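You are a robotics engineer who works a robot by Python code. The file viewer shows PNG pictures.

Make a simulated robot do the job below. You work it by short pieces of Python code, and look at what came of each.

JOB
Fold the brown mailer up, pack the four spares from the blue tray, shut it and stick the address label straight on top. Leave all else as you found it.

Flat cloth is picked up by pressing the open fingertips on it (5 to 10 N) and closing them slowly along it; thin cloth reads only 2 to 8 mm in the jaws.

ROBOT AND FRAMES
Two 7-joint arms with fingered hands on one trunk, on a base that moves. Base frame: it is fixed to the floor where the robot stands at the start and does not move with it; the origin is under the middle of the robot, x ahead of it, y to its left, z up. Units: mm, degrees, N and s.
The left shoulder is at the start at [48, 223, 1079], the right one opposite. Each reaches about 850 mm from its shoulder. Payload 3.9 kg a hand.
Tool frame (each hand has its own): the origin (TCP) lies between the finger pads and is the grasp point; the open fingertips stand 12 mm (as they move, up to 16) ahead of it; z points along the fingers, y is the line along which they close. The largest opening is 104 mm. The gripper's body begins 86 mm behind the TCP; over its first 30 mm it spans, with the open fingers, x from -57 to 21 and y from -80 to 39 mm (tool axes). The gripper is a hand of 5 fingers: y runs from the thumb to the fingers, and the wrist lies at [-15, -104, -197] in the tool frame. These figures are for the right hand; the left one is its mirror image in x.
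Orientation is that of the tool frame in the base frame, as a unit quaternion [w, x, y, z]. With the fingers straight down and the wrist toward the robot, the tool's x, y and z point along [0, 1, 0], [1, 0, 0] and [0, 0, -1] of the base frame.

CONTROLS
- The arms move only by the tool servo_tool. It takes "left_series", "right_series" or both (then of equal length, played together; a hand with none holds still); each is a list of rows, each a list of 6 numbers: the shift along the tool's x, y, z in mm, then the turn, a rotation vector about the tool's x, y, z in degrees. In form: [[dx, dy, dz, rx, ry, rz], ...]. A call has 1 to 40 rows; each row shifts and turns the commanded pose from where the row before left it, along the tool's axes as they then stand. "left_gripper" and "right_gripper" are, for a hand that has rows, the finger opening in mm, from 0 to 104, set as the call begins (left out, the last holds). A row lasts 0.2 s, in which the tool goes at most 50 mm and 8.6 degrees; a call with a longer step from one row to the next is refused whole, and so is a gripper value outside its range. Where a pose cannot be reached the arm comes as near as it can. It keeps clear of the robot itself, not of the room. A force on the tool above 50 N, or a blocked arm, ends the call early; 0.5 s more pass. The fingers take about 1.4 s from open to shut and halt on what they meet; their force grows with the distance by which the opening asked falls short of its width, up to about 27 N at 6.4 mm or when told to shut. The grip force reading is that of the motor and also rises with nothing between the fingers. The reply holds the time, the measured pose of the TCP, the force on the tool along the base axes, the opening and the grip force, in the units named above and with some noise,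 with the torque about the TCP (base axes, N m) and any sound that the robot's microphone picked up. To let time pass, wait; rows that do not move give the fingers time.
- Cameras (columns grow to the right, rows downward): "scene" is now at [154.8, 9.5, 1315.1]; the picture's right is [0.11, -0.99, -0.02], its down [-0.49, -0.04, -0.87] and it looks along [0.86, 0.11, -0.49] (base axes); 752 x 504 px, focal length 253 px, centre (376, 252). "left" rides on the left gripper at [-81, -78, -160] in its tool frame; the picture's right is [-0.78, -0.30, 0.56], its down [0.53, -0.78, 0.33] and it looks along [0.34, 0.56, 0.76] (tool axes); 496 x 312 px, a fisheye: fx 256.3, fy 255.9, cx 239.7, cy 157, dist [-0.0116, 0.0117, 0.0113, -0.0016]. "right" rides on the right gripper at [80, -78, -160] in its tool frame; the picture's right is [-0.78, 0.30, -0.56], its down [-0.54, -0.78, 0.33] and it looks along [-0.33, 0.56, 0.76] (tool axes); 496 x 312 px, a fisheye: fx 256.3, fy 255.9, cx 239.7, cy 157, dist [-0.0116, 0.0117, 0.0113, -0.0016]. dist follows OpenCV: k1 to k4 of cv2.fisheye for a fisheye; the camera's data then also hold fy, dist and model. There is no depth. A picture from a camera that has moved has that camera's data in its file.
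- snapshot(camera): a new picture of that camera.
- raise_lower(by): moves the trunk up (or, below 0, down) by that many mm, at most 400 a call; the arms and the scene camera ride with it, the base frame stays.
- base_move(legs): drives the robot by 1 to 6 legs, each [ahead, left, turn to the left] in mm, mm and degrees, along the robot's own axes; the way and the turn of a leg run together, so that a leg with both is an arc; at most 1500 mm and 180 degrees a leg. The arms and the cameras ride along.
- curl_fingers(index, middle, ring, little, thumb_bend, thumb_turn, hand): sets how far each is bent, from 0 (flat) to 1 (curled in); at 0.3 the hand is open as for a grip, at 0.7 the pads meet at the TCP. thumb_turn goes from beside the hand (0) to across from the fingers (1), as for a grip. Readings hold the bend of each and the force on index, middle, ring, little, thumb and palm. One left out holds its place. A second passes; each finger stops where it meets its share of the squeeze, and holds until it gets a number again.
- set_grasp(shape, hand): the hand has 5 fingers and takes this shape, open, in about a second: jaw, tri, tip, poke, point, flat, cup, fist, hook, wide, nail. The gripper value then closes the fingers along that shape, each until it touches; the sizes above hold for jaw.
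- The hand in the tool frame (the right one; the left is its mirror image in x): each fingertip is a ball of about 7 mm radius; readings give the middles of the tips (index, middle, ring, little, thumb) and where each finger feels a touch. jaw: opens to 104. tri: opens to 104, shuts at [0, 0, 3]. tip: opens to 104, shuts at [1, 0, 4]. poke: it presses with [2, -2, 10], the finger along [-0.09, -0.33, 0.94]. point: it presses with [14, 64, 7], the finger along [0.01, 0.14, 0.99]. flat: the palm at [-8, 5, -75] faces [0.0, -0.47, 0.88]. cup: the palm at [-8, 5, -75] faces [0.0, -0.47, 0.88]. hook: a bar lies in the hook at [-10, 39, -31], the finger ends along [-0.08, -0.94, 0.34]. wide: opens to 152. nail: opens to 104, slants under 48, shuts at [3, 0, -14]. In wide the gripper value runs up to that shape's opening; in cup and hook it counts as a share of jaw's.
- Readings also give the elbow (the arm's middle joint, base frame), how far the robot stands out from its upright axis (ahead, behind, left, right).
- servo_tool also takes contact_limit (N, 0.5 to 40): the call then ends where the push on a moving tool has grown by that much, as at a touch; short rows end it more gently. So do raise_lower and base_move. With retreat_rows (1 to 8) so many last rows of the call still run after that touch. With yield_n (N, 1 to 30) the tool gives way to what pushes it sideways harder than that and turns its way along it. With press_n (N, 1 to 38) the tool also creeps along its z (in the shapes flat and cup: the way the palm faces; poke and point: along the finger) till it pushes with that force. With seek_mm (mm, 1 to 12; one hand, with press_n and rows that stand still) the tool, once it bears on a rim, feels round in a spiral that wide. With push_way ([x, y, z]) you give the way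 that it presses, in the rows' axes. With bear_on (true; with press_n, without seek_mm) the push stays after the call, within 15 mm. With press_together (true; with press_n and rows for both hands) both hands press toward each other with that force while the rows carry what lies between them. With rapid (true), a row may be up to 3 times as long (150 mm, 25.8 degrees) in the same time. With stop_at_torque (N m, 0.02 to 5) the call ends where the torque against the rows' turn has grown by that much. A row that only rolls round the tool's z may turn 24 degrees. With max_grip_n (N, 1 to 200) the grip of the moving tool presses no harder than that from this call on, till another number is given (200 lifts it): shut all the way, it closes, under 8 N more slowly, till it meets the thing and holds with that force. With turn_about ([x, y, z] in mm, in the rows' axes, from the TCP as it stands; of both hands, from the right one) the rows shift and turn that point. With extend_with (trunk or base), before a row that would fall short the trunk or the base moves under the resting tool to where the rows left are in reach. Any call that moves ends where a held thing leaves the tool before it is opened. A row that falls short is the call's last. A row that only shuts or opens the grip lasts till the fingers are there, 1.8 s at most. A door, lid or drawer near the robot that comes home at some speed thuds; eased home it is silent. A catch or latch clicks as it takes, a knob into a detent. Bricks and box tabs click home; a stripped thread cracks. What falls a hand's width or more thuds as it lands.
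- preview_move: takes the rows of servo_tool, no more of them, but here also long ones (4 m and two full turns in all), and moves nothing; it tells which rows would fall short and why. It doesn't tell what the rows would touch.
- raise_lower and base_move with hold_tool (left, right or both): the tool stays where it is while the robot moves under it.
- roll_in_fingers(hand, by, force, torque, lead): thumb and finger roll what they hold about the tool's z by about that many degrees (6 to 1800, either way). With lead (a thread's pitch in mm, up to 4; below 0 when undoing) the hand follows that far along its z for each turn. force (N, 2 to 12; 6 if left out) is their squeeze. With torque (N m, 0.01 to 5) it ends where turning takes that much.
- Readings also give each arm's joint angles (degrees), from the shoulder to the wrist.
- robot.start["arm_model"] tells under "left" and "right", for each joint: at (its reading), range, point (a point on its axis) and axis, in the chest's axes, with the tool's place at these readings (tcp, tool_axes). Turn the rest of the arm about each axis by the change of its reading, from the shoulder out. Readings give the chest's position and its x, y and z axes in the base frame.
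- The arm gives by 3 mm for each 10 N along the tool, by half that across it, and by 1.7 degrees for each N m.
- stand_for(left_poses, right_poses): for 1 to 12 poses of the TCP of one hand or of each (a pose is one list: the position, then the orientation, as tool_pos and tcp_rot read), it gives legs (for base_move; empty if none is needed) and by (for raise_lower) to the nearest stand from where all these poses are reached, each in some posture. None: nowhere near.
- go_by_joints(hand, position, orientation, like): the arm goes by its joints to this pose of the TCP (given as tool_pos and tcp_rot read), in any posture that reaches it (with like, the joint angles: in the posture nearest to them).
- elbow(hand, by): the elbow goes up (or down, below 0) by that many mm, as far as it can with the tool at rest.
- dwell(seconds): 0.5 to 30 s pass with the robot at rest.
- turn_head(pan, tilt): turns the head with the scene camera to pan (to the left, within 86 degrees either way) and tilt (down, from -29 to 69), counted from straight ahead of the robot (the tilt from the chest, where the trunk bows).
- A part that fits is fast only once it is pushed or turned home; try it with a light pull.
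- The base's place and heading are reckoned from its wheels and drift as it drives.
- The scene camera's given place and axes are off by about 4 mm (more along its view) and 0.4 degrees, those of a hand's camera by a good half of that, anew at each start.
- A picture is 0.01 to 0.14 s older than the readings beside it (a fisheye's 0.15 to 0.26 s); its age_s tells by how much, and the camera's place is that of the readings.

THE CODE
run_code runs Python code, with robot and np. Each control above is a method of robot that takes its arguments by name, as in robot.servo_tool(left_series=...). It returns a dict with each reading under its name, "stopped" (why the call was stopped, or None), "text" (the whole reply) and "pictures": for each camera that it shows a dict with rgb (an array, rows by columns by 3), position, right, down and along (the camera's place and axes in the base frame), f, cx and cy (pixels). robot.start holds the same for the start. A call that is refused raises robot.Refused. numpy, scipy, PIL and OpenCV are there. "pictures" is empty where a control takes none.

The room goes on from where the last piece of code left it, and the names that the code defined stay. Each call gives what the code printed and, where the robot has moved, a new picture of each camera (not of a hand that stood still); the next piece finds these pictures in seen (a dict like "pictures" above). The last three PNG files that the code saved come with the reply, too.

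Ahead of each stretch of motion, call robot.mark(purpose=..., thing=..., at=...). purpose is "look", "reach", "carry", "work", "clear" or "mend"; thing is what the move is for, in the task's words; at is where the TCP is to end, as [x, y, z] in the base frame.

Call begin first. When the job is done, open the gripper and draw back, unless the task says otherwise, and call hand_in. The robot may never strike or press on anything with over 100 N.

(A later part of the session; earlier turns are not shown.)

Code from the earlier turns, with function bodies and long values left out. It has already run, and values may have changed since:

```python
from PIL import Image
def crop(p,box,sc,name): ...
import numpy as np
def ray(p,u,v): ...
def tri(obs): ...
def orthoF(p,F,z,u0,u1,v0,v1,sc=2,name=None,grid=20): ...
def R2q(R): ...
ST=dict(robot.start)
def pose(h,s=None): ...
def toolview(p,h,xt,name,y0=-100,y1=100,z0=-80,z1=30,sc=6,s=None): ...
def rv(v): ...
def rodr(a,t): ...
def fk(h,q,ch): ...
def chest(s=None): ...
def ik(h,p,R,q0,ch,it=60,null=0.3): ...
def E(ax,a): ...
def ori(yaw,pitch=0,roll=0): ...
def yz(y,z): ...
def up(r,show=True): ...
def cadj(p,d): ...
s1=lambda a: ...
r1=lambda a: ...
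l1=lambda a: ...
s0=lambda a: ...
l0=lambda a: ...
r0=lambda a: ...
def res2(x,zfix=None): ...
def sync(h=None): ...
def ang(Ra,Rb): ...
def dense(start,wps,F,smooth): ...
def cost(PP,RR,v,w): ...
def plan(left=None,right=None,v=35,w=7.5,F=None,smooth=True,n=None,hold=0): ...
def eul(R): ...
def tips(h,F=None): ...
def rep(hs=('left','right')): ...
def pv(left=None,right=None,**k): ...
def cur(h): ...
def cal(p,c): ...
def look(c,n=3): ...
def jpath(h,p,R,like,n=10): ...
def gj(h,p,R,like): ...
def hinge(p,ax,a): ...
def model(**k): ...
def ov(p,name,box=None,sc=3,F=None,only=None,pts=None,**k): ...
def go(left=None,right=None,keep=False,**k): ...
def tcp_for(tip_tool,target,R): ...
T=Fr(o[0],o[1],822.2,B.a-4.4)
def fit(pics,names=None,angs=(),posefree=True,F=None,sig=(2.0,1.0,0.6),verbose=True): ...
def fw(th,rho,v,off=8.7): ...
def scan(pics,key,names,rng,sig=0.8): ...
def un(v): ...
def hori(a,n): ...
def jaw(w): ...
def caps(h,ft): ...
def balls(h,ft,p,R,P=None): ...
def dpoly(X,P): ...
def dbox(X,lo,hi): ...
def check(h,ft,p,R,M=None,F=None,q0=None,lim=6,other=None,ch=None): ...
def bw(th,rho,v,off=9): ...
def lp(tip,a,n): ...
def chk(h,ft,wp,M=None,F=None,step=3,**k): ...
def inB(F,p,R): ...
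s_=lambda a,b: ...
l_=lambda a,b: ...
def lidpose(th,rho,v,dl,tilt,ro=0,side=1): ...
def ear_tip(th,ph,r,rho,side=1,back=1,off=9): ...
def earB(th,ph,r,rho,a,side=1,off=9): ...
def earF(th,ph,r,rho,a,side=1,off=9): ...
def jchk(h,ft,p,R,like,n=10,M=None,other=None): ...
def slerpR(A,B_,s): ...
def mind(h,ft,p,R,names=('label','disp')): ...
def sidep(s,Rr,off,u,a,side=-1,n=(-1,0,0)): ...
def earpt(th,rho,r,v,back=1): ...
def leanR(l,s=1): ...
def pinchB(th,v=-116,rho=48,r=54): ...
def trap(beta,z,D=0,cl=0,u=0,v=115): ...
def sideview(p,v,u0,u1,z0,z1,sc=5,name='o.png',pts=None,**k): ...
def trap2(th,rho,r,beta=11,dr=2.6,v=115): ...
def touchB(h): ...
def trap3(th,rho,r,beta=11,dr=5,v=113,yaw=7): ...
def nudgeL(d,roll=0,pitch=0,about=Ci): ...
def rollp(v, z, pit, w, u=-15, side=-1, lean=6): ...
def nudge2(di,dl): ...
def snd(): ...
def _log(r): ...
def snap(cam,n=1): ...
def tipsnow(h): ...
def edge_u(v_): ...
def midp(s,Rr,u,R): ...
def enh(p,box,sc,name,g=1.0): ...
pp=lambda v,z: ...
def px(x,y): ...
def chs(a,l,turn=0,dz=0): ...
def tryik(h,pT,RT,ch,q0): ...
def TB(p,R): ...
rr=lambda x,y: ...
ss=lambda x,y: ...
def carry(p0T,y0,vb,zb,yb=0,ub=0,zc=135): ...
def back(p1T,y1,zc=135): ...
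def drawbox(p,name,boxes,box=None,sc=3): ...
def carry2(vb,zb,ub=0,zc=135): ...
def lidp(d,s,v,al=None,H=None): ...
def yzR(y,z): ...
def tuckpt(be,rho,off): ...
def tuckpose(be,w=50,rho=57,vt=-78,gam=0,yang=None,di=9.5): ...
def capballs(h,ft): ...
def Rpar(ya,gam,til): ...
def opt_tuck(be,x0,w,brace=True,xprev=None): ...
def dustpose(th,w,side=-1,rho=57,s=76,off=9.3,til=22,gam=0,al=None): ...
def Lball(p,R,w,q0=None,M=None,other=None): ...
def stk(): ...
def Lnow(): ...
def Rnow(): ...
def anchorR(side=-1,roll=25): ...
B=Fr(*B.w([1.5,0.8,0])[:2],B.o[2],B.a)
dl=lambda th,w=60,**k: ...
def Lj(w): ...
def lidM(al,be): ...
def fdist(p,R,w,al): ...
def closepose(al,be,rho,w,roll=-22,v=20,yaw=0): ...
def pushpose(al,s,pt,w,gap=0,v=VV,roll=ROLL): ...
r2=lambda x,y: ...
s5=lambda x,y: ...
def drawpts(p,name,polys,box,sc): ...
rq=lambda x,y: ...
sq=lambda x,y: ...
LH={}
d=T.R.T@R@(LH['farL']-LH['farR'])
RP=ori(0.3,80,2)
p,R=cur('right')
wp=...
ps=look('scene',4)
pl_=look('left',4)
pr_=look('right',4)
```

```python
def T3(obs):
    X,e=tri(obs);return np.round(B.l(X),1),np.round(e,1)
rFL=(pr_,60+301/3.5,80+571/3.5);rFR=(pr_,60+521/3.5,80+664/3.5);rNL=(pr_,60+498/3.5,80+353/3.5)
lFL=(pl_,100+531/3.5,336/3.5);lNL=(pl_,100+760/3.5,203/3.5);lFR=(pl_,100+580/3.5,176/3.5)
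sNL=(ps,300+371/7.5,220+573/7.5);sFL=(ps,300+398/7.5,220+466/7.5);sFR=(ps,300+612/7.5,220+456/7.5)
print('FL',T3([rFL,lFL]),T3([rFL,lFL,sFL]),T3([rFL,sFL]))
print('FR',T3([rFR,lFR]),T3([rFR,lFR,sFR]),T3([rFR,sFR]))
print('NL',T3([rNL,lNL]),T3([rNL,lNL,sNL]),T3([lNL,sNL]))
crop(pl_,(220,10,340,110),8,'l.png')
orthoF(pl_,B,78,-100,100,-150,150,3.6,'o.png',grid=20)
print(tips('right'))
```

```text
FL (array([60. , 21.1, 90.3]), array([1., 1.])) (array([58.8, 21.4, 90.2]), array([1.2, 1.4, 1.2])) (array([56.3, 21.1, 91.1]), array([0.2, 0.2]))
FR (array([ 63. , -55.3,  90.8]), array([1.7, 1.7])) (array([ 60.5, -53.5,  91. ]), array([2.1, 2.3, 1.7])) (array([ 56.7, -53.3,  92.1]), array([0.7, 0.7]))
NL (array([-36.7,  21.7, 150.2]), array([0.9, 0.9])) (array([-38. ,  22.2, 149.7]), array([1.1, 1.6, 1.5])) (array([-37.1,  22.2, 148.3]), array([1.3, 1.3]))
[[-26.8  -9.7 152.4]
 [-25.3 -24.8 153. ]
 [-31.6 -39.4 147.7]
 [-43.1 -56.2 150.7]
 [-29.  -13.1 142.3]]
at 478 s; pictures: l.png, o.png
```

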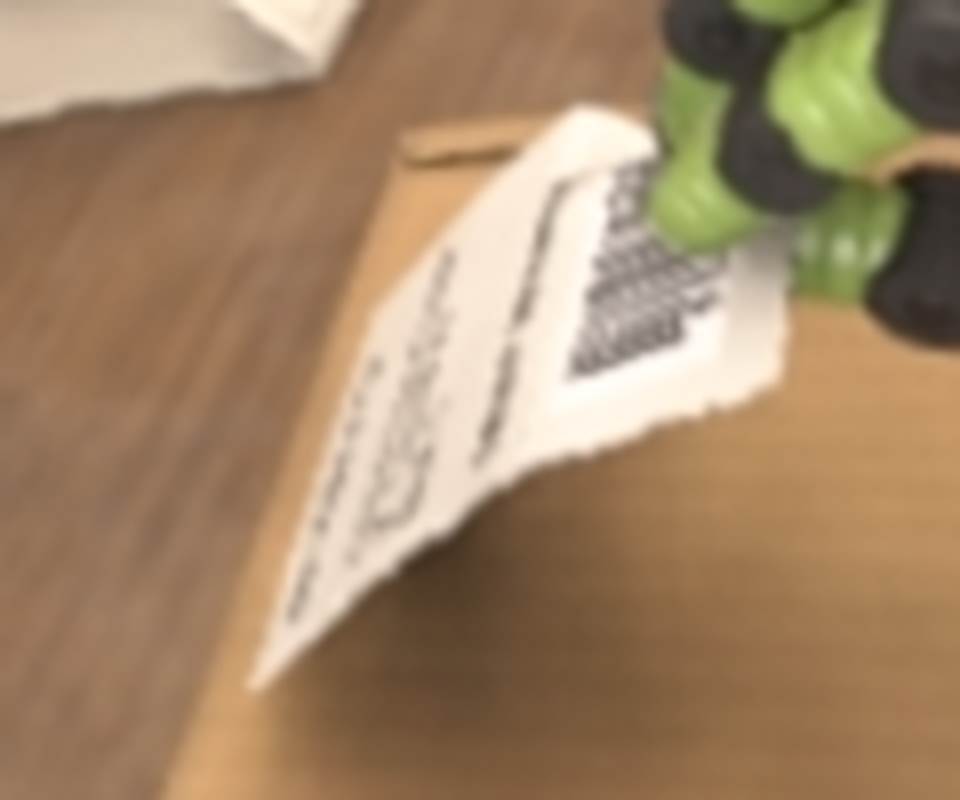

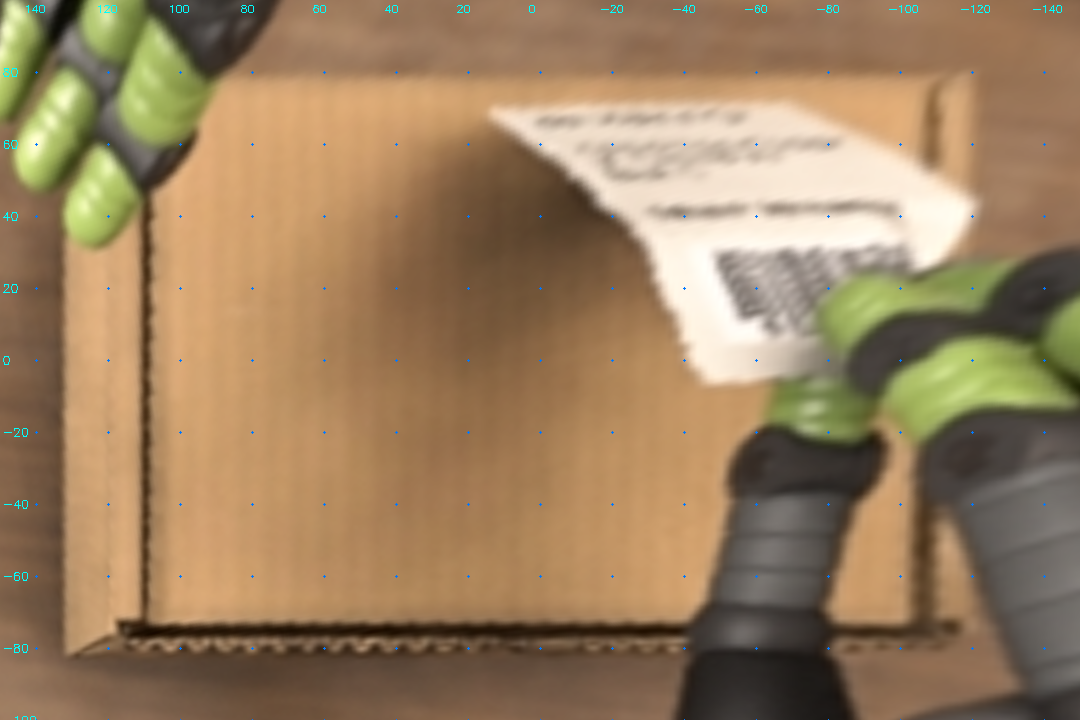

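```python
wp=[(np.array([-33.5,-13.5,134]),ori(0.3,80,2)),(np.array([-41.5,-13.5,116]),ori(0.3,72,1.5)),(np.array([-46,-13.5,100]),ori(0.3,62,1))]
chk('right',jaw(0),wp,step=2,lim=12,other=Lnow())
print(pv(right=wp))
```

```text
[-43 -14 111] q [ 24  16 -74 108 -78 -73  88]  []
   [-46 -13 100] q [ 20  15 -68 111 -72 -69  80]  ['t2/f 12', 't3/lid 6', 't2/tuck 12']
[3] every row is in reach
right fingertips at the last pose, as now bent (base frame): [[654.0, 34.0, 925.0], [658.0, 19.0, 925.0], [654.0, 3.0, 922.0], [649.0, -16.0, 929.0], [649.0, 27.0, 917.0]]
{'stopped': None, 'text': 'every row is in reach\nright fingertips at the last pose, as now bent (base frame): [[654.0, 34.0, 925.0], [658.0, 19.0, 925.0], [654.0, 3.0, 922.0], [649.0, -16.0, 929.0], [649.0, 27.0, 917.0]]', 'every row is in reach': '', 'right fingertips at the last pose, as now bent (base frame)': [[654.0, 34.0, 925.0], [658.0, 19.0, 925.0], [654.0, 3.0, 922.0], [649.0, -16.0, 929.0], [649.0, 27.0, 917.0]], 'pictures': {}}
at 478 s; pictures: scene
```

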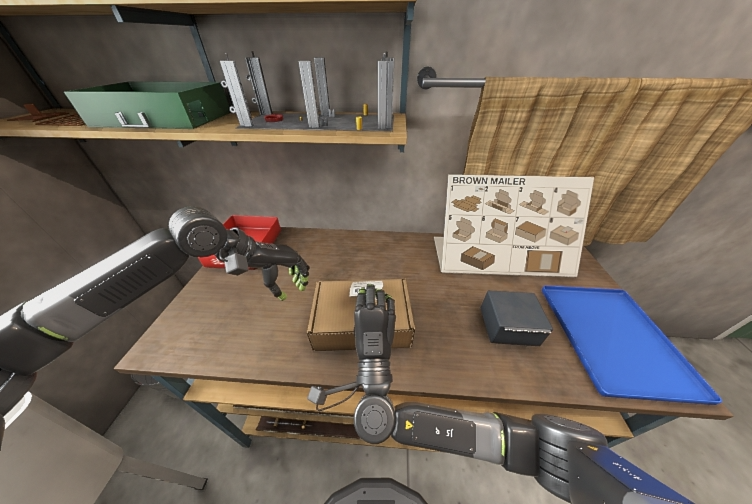

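```python
robot.mark(purpose="carry",thing="address label",at=B.w(wp[-1][0]).tolist())
r=go(right=wp,v=5,w=2.5,F=B,keep=True,contact_limit=5)
print(r['stopped'],snd())
print(B.l(pose('right')[0]),tips('right'),touchB('right'))
ps=look('scene',4); pl_=look('left',4); pr_=look('right',4)
crop(pl_,(200,0,400,200),4.5,'l.png')
crop(pr_,(60,80,360,312),3.5,'r.png')
orthoF(pl_,B,78,-100,100,-150,150,3.6,'o.png',grid=20);
```

```text
t 480.8 stopped: stopped in row 11 (right hand): the force on the tool changed by as much as was asked; the commanded pose now lies on the row's line, as far along as the tool got
  ! right_touch: [[5.1, -0.3, 3.1], [-12.5, 2.9, 3.3], [-22.1, -3.0, -1.4], -, [-0.1, 0.3, 2.1]]
right tcp [-45.6 -14.2 104.5] ypr [ 0.5 64.1  1. ] err [ 0.4 -0.7  4.5] 2.1 F [-0.3  1.6  1.5] w 0.0 ff [8.1, 5.6, 0.7, 0.0, 12.5, 0.0]
   idx [-40.3  -8.3 106.3] mid [-38.4 -25.7 110.3] thumb [-45.6 -14.2  98.7] q [ 29  17 -78 111 -70 -78  85]
stopped in row 11 (right hand): the force on the tool changed by as much as was asked; the commanded pose now lies on the row's line, as far along as the tool got []
[-45.6 -14.2 104.5] [[-40.3  -8.3 106.3]
 [-38.4 -25.7 110.3]
 [-45.8 -40.9 104.7]
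 [-56.4 -57.2 111.3]
 [-45.6 -14.2  98.7]] [[-43.0, -9.0, 103.0], [-41.2, -26.7, 105.4], [-48.0, -36.3, 102.0], None, [-43.6, -14.3, 103.9]]
at 481 s; pictures: scene, right, l.png, r.png, o.png
```

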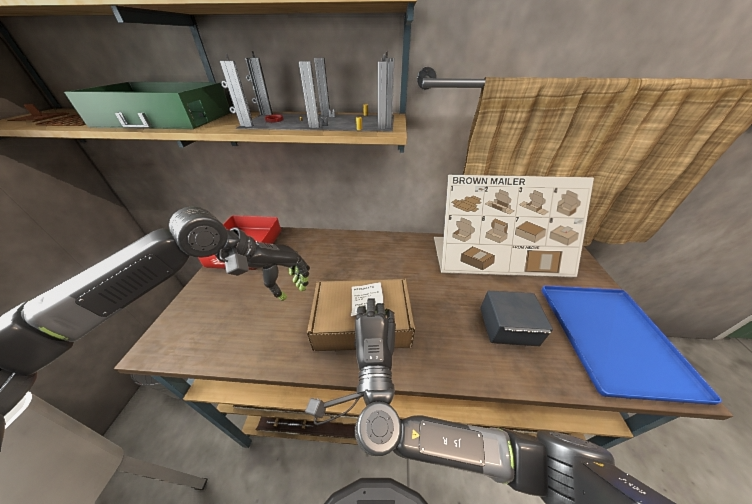

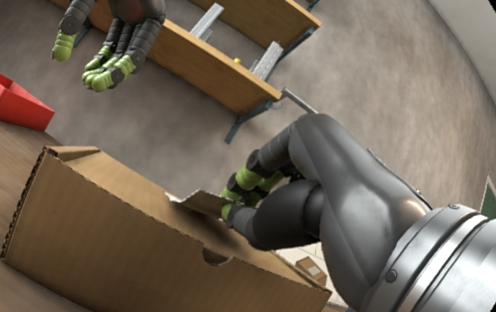

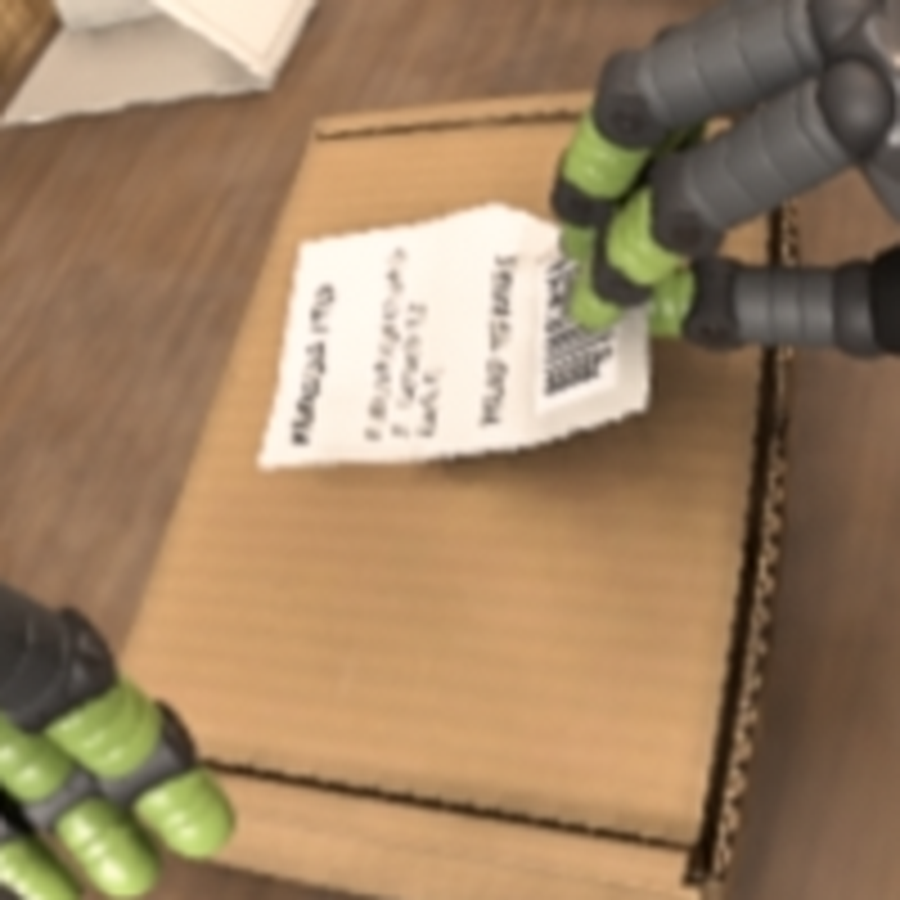

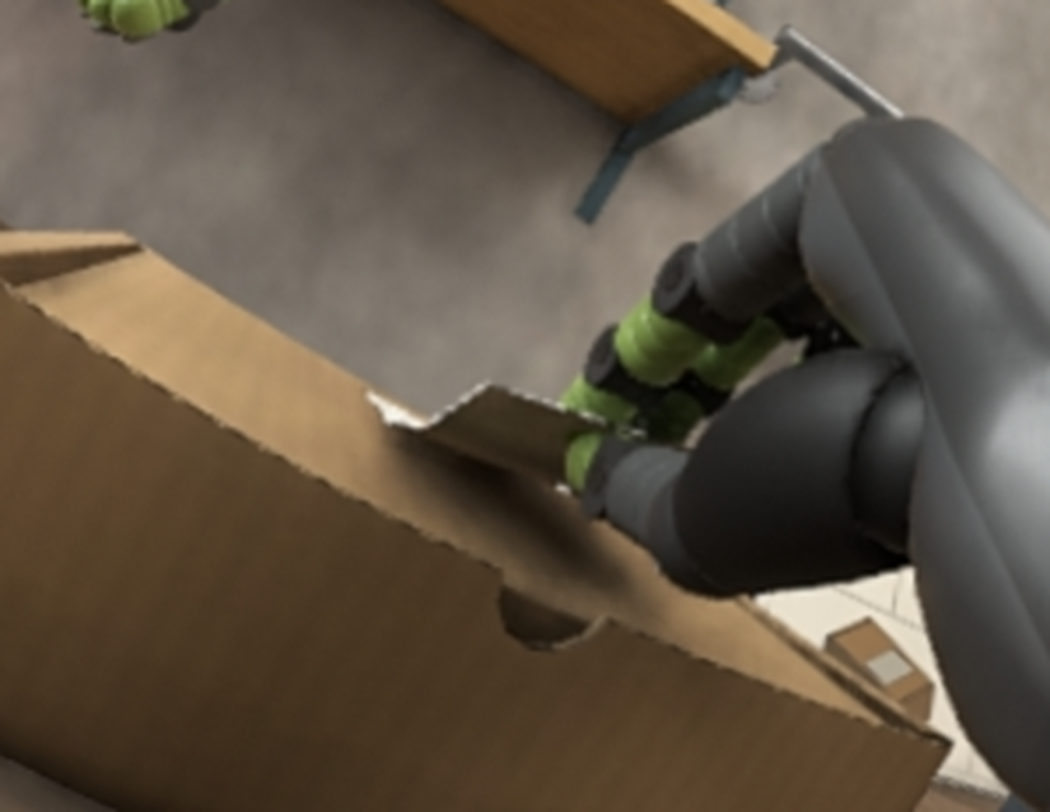

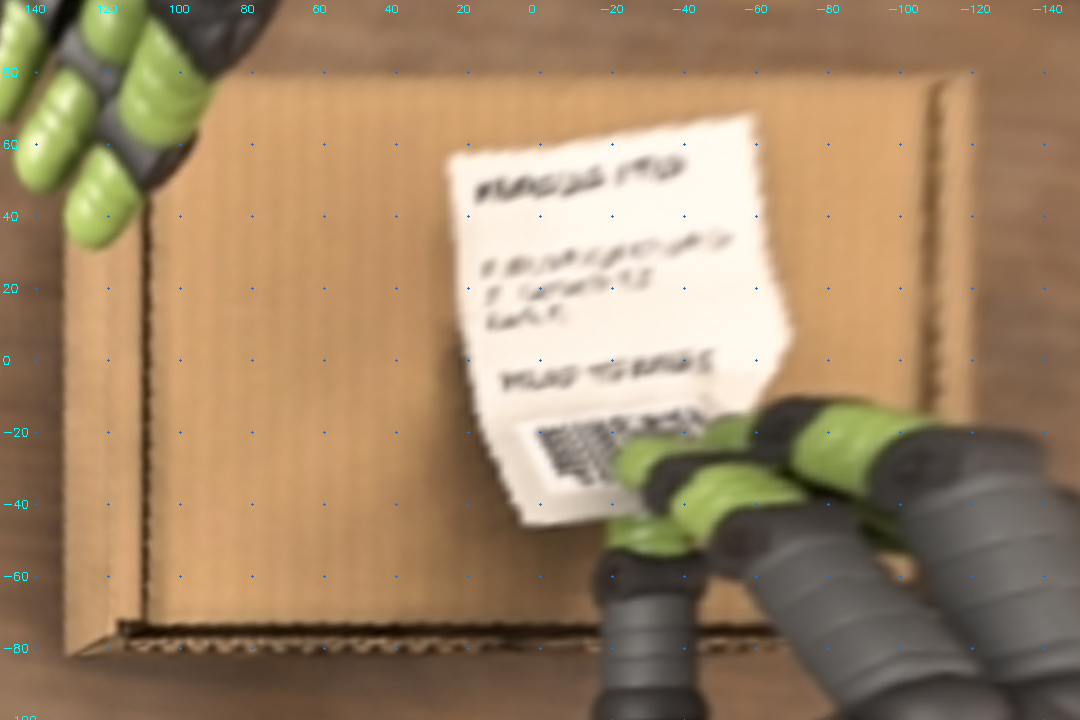

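```python
ps=look('scene',6)
crop(ps,(330,265,410,335),12,'s.png')
crop(pl_,(245,35,355,115),10,'l.png')
orthoF(ps,B,78,-100,100,-150,150,3.6,'o.png',grid=20);
```

```text
at 481 s; pictures: s.png, l.png, o.png
```

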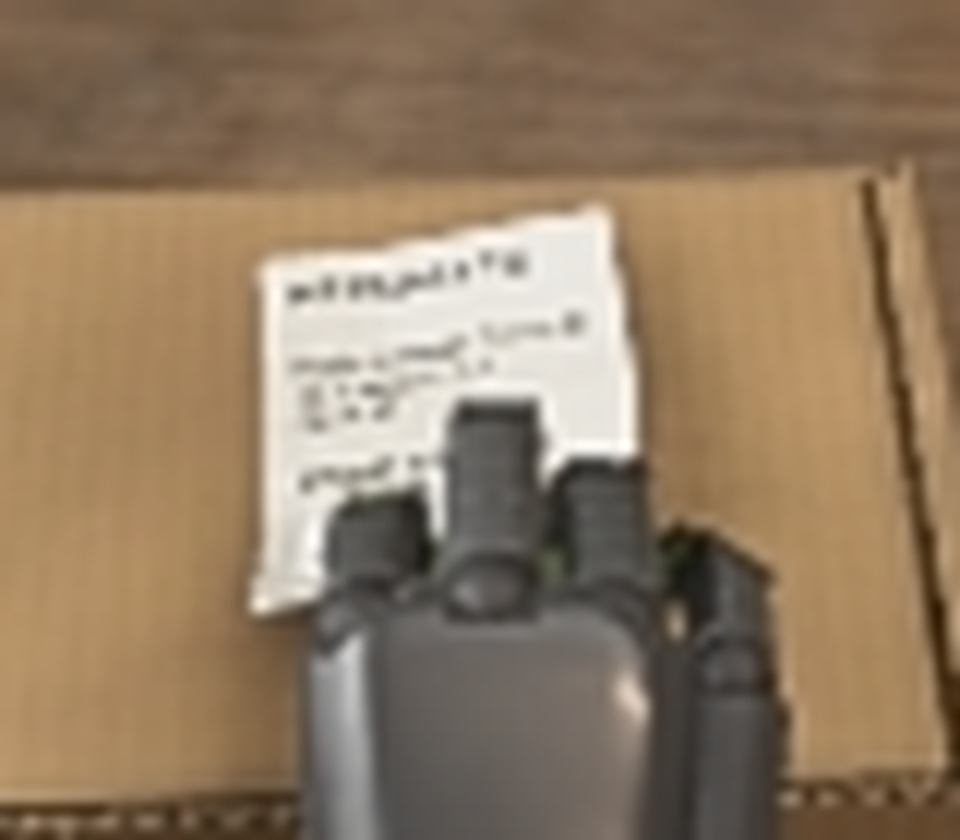

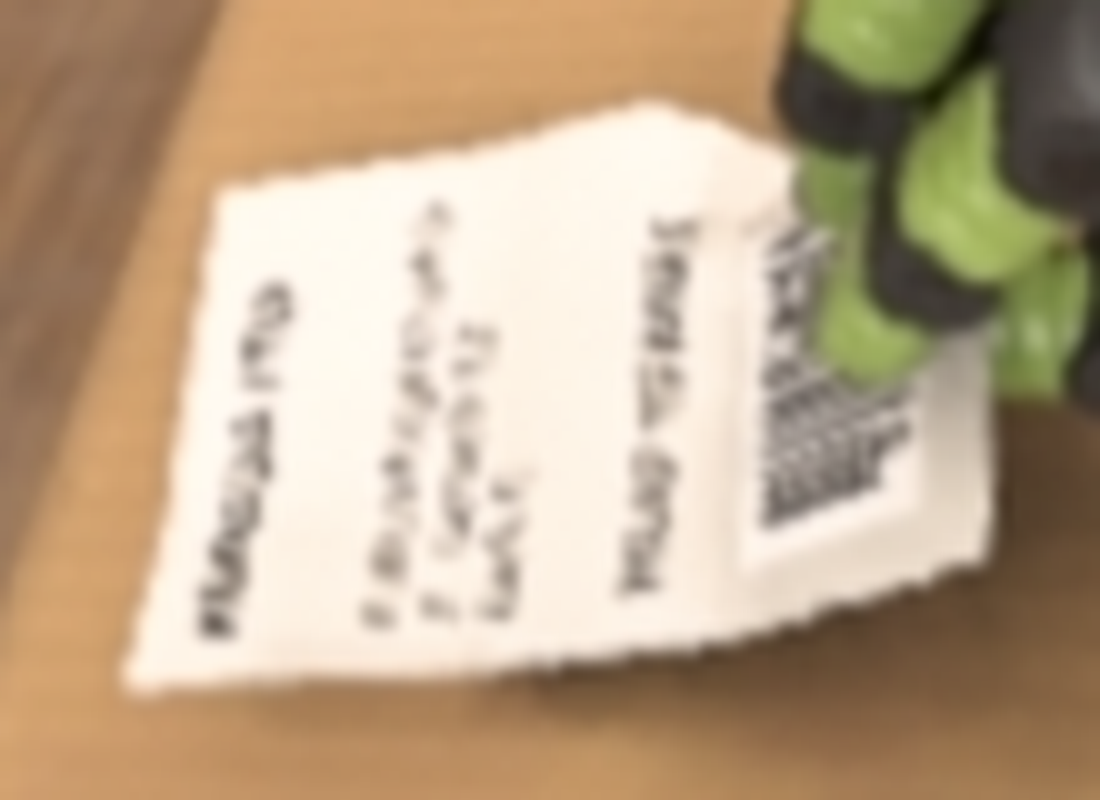

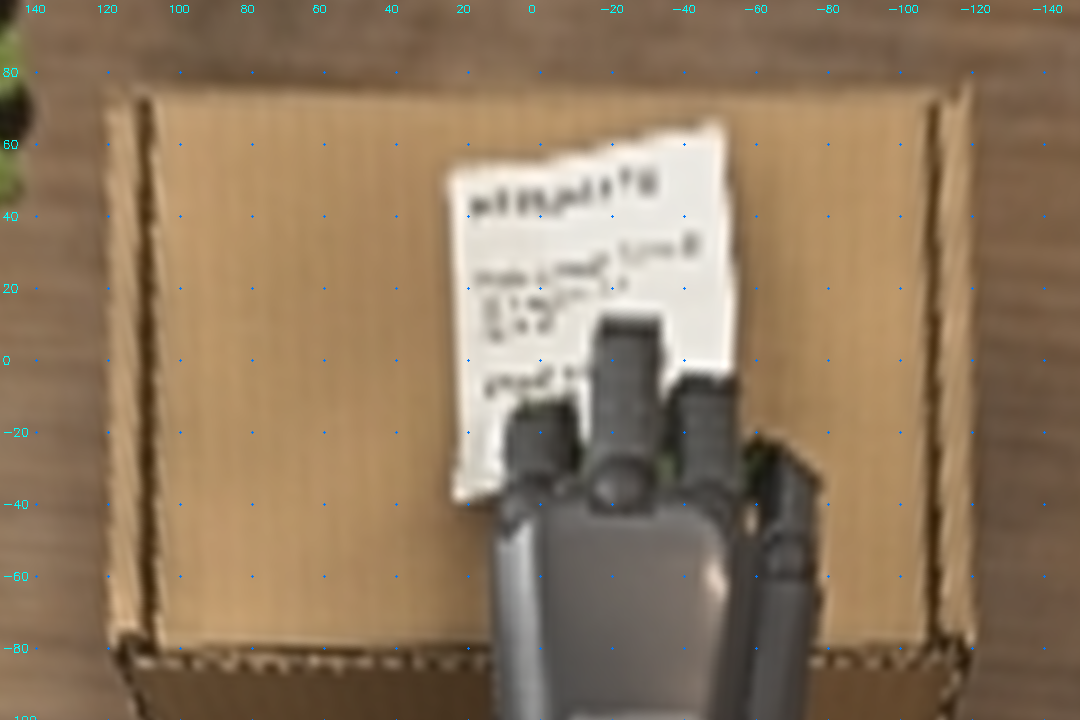

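```python
def S_(x,y): return (ps,330+x/12,265+y/12)
def L_(x,y): return (pl_,245+x/10,35+y/10)
def R_(x,y): return (pr_,60+x/3.5,80+y/3.5)
print('FL',T3([S_(258,260),L_(122,693)]),T3([S_(258,260),L_(122,693),R_(367,393)]))
print('FR',T3([S_(610,203),L_(217,188)]))
print('NL',T3([S_(250,615),L_(988,562)]),T3([S_(250,615),L_(988,562),R_(487,383)]))
print('kink R',T3([S_(638,440),L_(655,100)]))
print('text1 L',T3([S_(287,296),L_(215,640)]),'R',T3([S_(530,262),L_(273,283)]))
print('text2 L',T3([S_(290,368),L_(378,630)]),'R',T3([S_(587,324),L_(440,200)]))
print('text3 L',T3([S_(298,486),L_(637,598)]))
for nm,p,x,y in [('FLs',)+S_(258,260),('FLl',)+L_(122,693),('FRs',)+S_(610,203),('FRl',)+L_(217,188)]:
    d=B.R.T@ray(p,x,y);o=B.l(np.array(p['position']))
    print(nm,[np.round(o+d*(z-o[2])/d[2],1) for z in (78,82,86,90)])
```

```text
FL (array([55.9, 26.1, 76.8]), array([1.5, 1.5])) (array([56.4, 24.2, 75.9]), array([2.6, 1.7, 3.1]))
FR (array([ 61.9, -51.1,  85. ]), array([1.2, 1.2]))
NL (array([-52.8,  21.7,  99.3]), array([1.8, 1.8])) (array([-53.4,  20.7, 100.2]), array([2.3, 2. , 2.2]))
kink R (array([ -3.6, -54.1,  89.6]), array([4.2, 4.2]))
text1 L (array([44.3, 19.3, 78.1]), array([1.6, 1.6])) R (array([ 48.2, -33.3,  83.3]), array([2.3, 2.3]))
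text2 L (array([23.1, 18. , 79. ]), array([1.3, 1.3])) R (array([ 27.2, -44.6,  85.7]), array([1.5, 1.5]))
text3 L (array([-9.3, 15.1, 81.5]), array([1.7, 1.7]))
FLs [array([52.9, 26.2, 78. ]), array([49.2, 25.8, 82. ]), array([45.6, 25.5, 86. ]), array([42. , 25.1, 90. ])]
FLl [array([56.8, 26. , 78. ]), array([54. , 28.5, 82. ]), array([51.2, 31.1, 86. ]), array([48.4, 33.6, 90. ])]
FRs [array([ 66.7, -51.3,  78. ]), array([ 63. , -51.1,  82. ]), array([ 59.3, -50.8,  86. ]), array([ 55.6, -50.6,  90. ])]
FRl [array([ 68.6, -59.1,  78. ]), array([ 65.6, -55.1,  82. ]), array([ 62.6, -51.1,  86. ]), array([ 59.6, -47.1,  90. ])]
at 481 s; pictures: none, as the robot has not moved
```

```python
sync('right')
p0,R0=cur('right');print(p0)
c=np.array([38,22,0.]);Rz=E('z',-3.6)
p1=c+Rz@(p0-c);print(p1)
robot.mark(purpose="work",thing="address label",at=B.w(p1).tolist())
r=go(right=[(p1,Rz@R0)],v=2,w=1.2,F=B,keep=True,hold=1)
print(r['stopped'],snd())
ps=look('scene',6); pl_=look('left',4); pr_=look('right',4)
crop(ps,(330,265,410,335),12,'s.png')
crop(pl_,(245,35,355,115),10,'l.png')
orthoF(pl_,B,78,-100,100,-150,150,3.6,'o.png',grid=20);
```

```text
[-45.6 -14.2 104.5]
[-47.7  -8.9 104.5]
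t 482.1 stopped: None
  ! right_touch: [[5.8, -0.5, 3.9], [-12.4, 0.7, 4.8], [-23.0, -5.2, -0.5], -, [0.0, -0.1, 2.0]]
right tcp [-47.3  -9.8 102.9] ypr [-3.1 64.7  0.8] err [ 0.4 -0.9 -1.6] 0.6 F [1.2 0.  1.6] w 0.0 ff [7.3, 4.3, 1.3, 0.0, 12.1, 0.1]
   idx [-41.1  -2.7 105.1] mid [-41.7 -22.7 106.4] thumb [-48.5  -9.2  97.9] q [ 28  14 -78 108 -72 -81  84]
None []
at 482 s; pictures: scene, right, s.png, l.png, o.png
```

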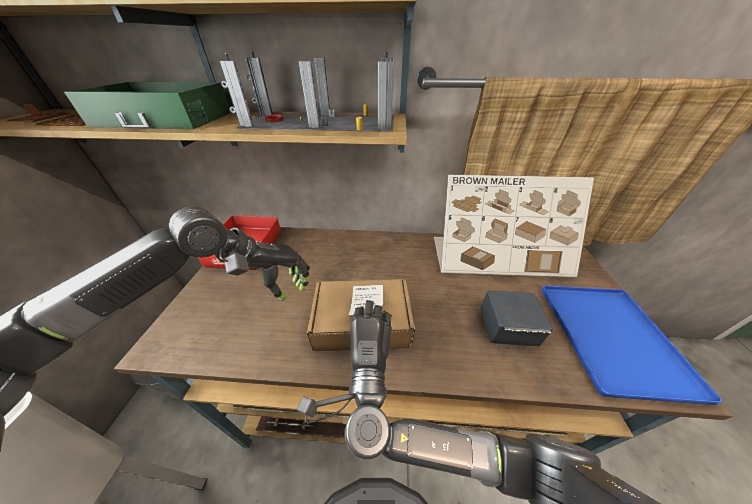

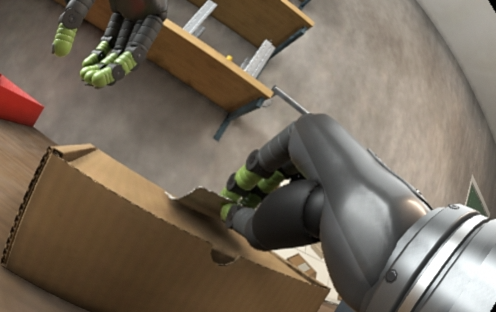

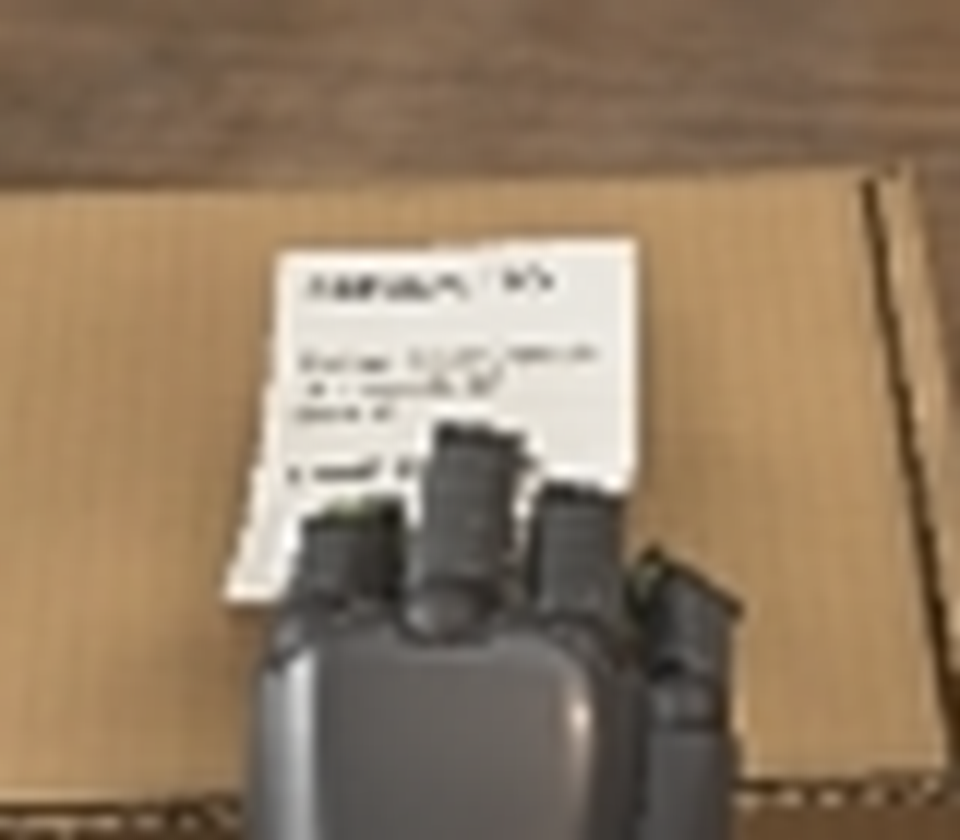

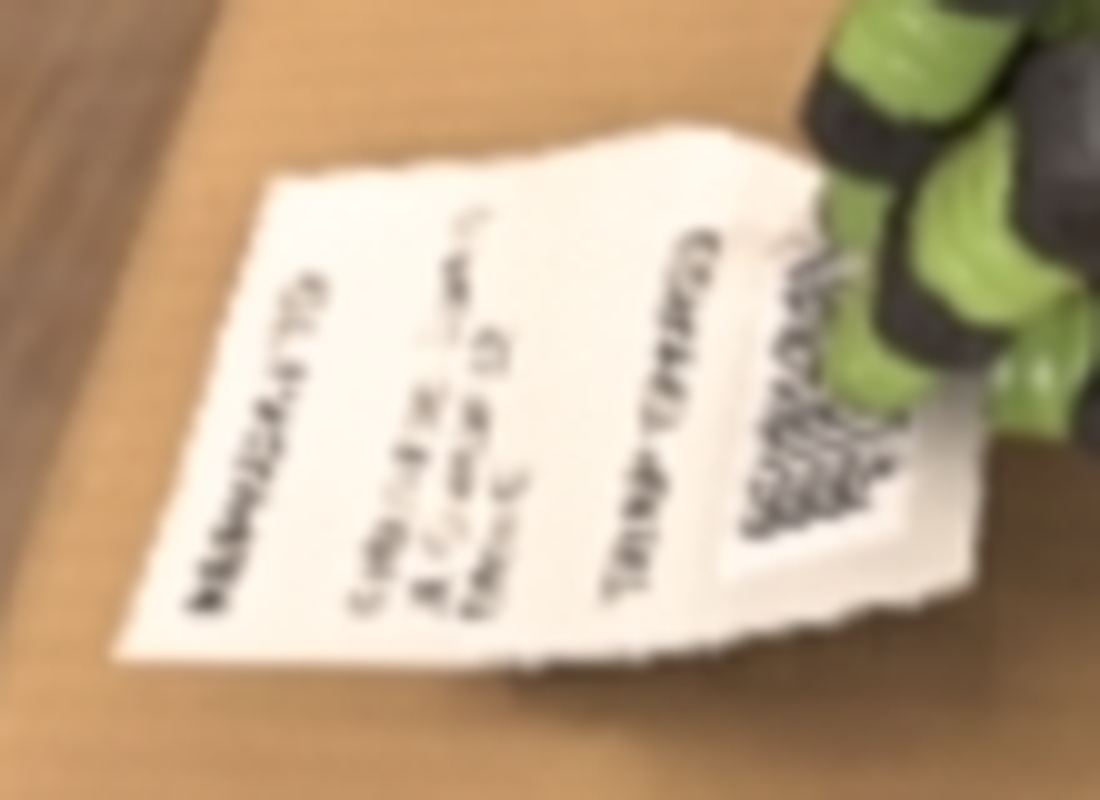

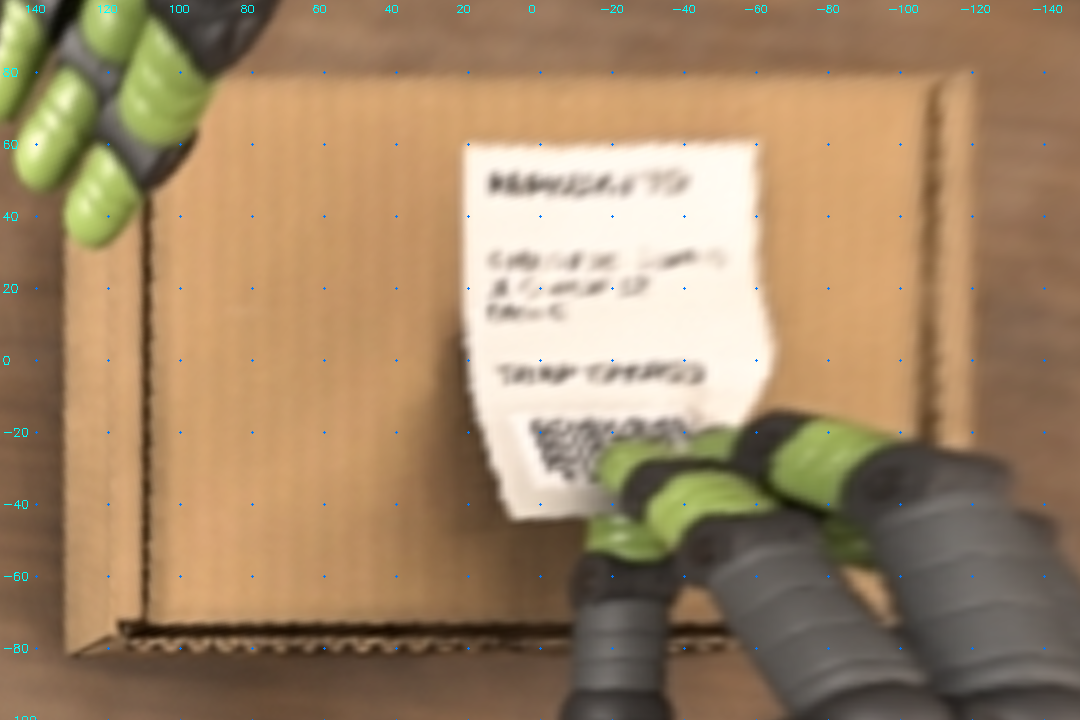

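```python
print('FL',T3([S_(278,252),L_(108,660)]))
print('FR',T3([S_(638,238),L_(270,178)]))
print('NL',T3([S_(224,600),L_(975,582)]))
print('text1 L',T3([S_(307,292),L_(203,612)]),'R',T3([S_(553,280),L_(313,272)]))
print('text2 L',T3([S_(300,360),L_(360,612)]),'R',T3([S_(598,350),L_(473,205)]))
print('text3 L',T3([S_(287,474),L_(620,603)]))
for nm,p,x,y in [('FLs',)+S_(278,252),('FLl',)+L_(108,660),('FRs',)+S_(638,238),('FRl',)+L_(270,178)]:
    d=B.R.T@ray(p,x,y);o=B.l(np.array(p['position']))
    print(nm,[np.round(o+d*(z-o[2])/d[2],1) for z in (78,80,82)])
orthoF(ps,B,78,-100,100,-150,150,3.6,'o.png',grid=20)
RL=ori(-50,-3,-5)
for RL in (ori(-50,0,-5),ori(-50,-3,0),ori(-70,0,0)):
    print(np.round(Lj(0)@RL.T,1))
```

```text
FL (array([59. , 21.7, 76.7]), array([2.1, 2.1]))
FR (array([ 57.7, -57.3,  79.2]), array([2., 2.]))
NL (array([-52. ,  26.4, 102.7]), array([1.4, 1.4]))
text1 L (array([47.4, 14.9, 76.9]), array([2.4, 2.4])) R (array([ 45.9, -38.3,  79.7]), array([2.1, 2.1]))
text2 L (array([25.9, 15.8, 78.9]), array([1.8, 1.8])) R (array([ 24.6, -47. ,  81.3]), array([2.1, 2.1]))
text3 L (array([-7.9, 17.1, 83.6]), array([1.6, 1.6]))
FLs [array([55.1, 21.8, 78. ]), array([53.3, 21.6, 80. ]), array([51.4, 21.5, 82. ])]
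FLl [array([60.6, 21.2, 78. ]), array([59.2, 22.5, 80. ]), array([57.7, 23.8, 82. ])]
FRs [array([ 56.1, -57. ,  78. ]), array([ 54.3, -56.9,  80. ]), array([ 52.5, -56.7,  82. ])]
FRl [array([ 60.9, -60.1,  78. ]), array([ 59.5, -58.1,  80. ]), array([ 58. , -56.1,  82. ])]
[[-0.3 -9.4 -3.5]
 [12.6  1.5 -4.9]
 [25.7 11.2 -2.4]
 [39.3 19.9  8.3]
 [-5.3  6.  -3. ]]
[[-0.2 -9.1 -4.4]
 [12.8  1.9 -4.4]
 [25.8 11.2 -0.4]
 [39.  18.9 11.5]
 [-5.2  6.2 -2.6]]
[[-3.2 -8.6 -4. ]
 [12.7 -2.8 -4. ]
 [28.1  1.7  0. ]
 [42.9  5.  12. ]
 [-2.7  7.5 -3. ]]
at 482 s; pictures: o.png
```

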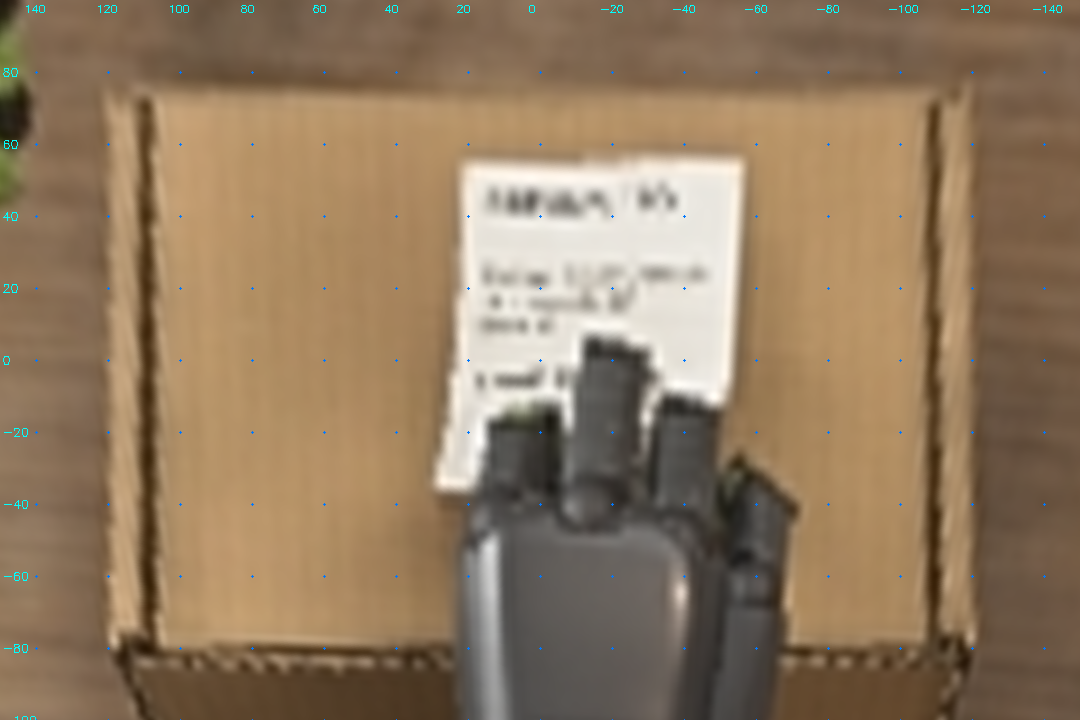

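```python
print(cur('left')[0], ST['left_gripper_opening'] if 'left_gripper_opening' in ST else [k for k in ST if 'left' in k])
for yaw in (-60,-70):
    RL=ori(yaw,-1,0)
    print(np.round(Lj(30)@RL.T+[35,-17,0],1))
    wpL=[(np.array([20,60,130.]),slerpR(cur('left')[1],RL,0.55)),(np.array([35,-17,104.]),RL),(np.array([35,-17,88.]),RL)]
    chk('left',Lj(30),wpL,step=2,lim=6,other=Rnow())
```

```text
[ -5. 150. 140.] ['left_tool_pos', 'left_tcp_rot', 'left_wrist_force', 'left_torque', 'left_gripper_width', 'left_finger_force', 'left_shape', 'left_bend', 'left_finger forces', 'left_fingertips', 'left_joint angles', 'left_elbow', 'trunk travel left (down, up)', "left joints allow a turn about the tool's z of", 'left_still pressing with', 'stopped in row 3 (left hand)', 'stopped in row 5 (left hand)']
[[ 40.8 -39.   -4.1]
 [ 55.5 -30.5  -4.4]
 [ 70.1 -23.3  -0.4]
 [ 83.5 -16.5  13.6]
 [ 23.5   3.   -2.3]]
   [ 13  88 135] q [ 69  43 -62 100  79 -67   0]  []
   [ 27  25 124] q [ 72  33 -66  94  74 -66   1]  []
   [ 35 -17  88] q [ 70  26 -70  88  71 -63  -1]  ['m3/lid -1']
[[ 36.9 -39.7  -4.1]
 [ 52.8 -33.8  -4.4]
 [ 68.5 -29.3  -0.4]
 [ 82.9 -24.9  13.6]
 [ 27.1   4.7  -2.3]]
   [ 13  88 135] q [ 69  43 -62  99  81 -68  -5]  []
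   [ 27  25 124] q [ 72  33 -66  91  80 -67 -10]  []
   [ 35 -17  88] q [ 70  25 -68  84  78 -64 -16]  ['m3/lid -1']
at 482 s; pictures: none, as the robot has not moved
```

```python
RL=ori(-69,-1,0)
wpL=[(np.array([20,60,128.]),slerpR(cur('left')[1],RL,0.55)),(np.array([35,-17,101.]),RL)]
p0,R0=cur('right');c=np.array([45,-18,0.]);Rz=E('z',1.3)
robot.mark(purpose="reach",thing="address label",at=B.w(wpL[-1][0]).tolist())
r=go(left=wpL,right=[(c+Rz@(p0-c),Rz@R0)],v=22,w=4,F=B,keep=True,hold=1)
print(r['stopped'],snd(),tips('left'))
ps=look('scene',6); pl_=look('left',4); pr_=look('right',4)
orthoF(ps,B,78,-100,100,-150,150,3.6,'s.png',grid=20)
orthoF(pl_,B,78,-100,100,-150,150,3.6,'o.png',grid=20);
```

```text
t 485.2 stopped: None
  ! right_touch: [[6.2, 0.0, 4.1], [-12.1, 1.2, 3.9], [-21.8, -5.2, -0.9], -, [0.2, -0.1, 1.4]]
left tcp [ 32.4 -13.9 100. ] ypr [-68.5  -1.3  -0.8] err [-2.6  3.1 -1. ] 1.0 F [-0.1  0.1  0.3] w 27.5 ff [0.1, 0.0, 0.0, 0.0, 0.0, 0.1]
   idx [ 34.7 -36.6  95.6] mid [ 50.3 -30.2  94.9] thumb [23.7  7.4 97.4] q [ 70  26 -66  86  78 -67 -14]
right tcp [-47.2 -10.  104.9] ypr [-2.1 64.6  1.1] err [0.7 0.9 0.4] 0.6 F [0.4 0.3 1.8] w 0.0 ff [7.5, 3.8, 2.0, 0.0, 11.5, 0.0]
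   idx [-41.2  -2.8 107.1] mid [-42.1 -21.2 108.9] thumb [-48.5  -9.4  99.9] q [ 28  15 -78 109 -72 -80  84]
None [] [[ 34.7 -36.6  95.6]
 [ 50.3 -30.2  94.9]
 [ 65.8 -25.   98.9]
 [ 81.1 -22.  110.6]
 [ 23.7   7.4  97.4]]
at 485 s; pictures: scene, left, s.png, o.png
```

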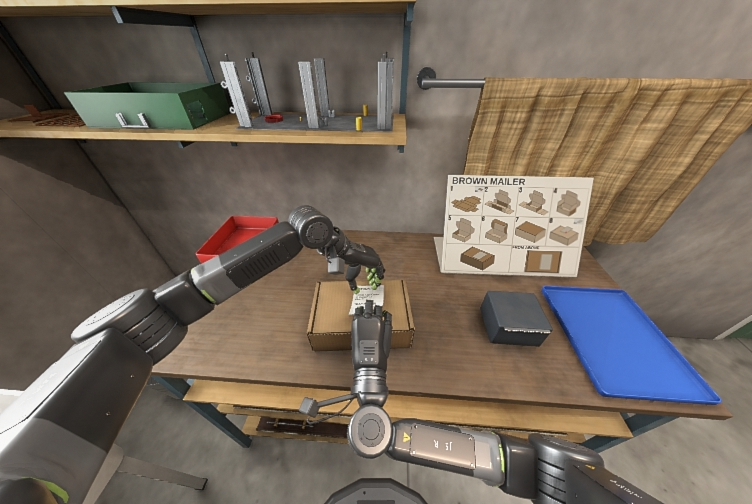

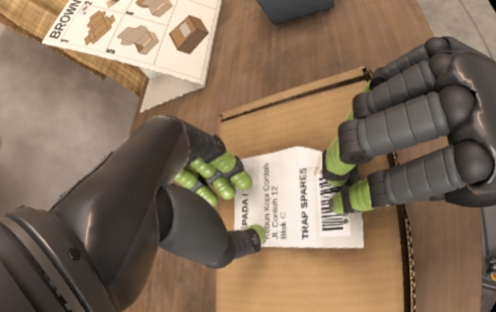

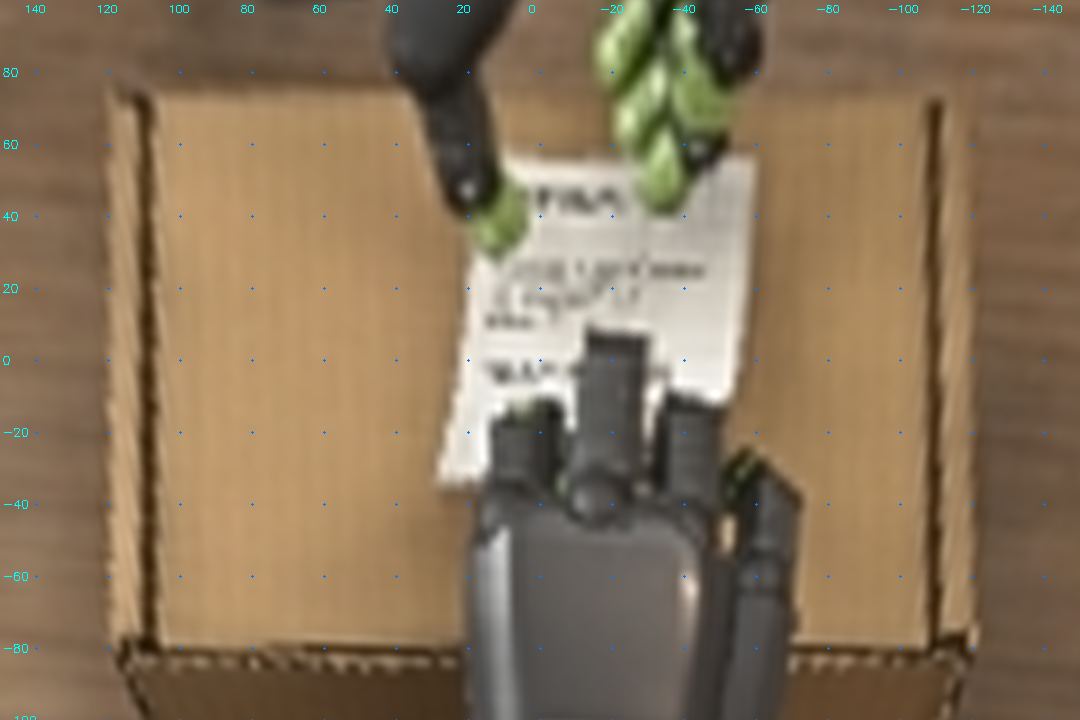

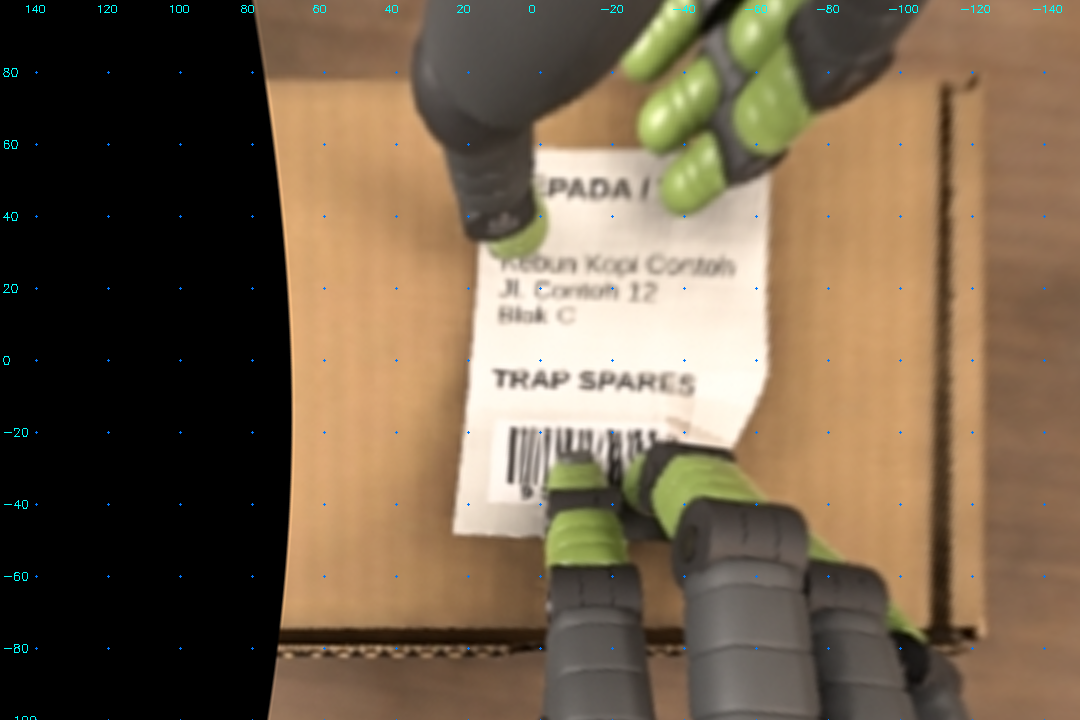

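```python
crop(ps,(330,265,410,335),12,'s.png')
crop(pl_,(220,130,380,265),6.5,'l.png')
crop(pr_,(140,160,260,250),8,'r.png')
print(B.l(np.array(pl_['position'])),B.l(np.array(ps['position'])),B.l(np.array(pr_['position'])))
```

```text
[-66.3  26.1 263.6] [-395.2  -23.6  574.6] [-222.7   76.4  102.8]
at 485 s; pictures: s.png, l.png, r.png
```

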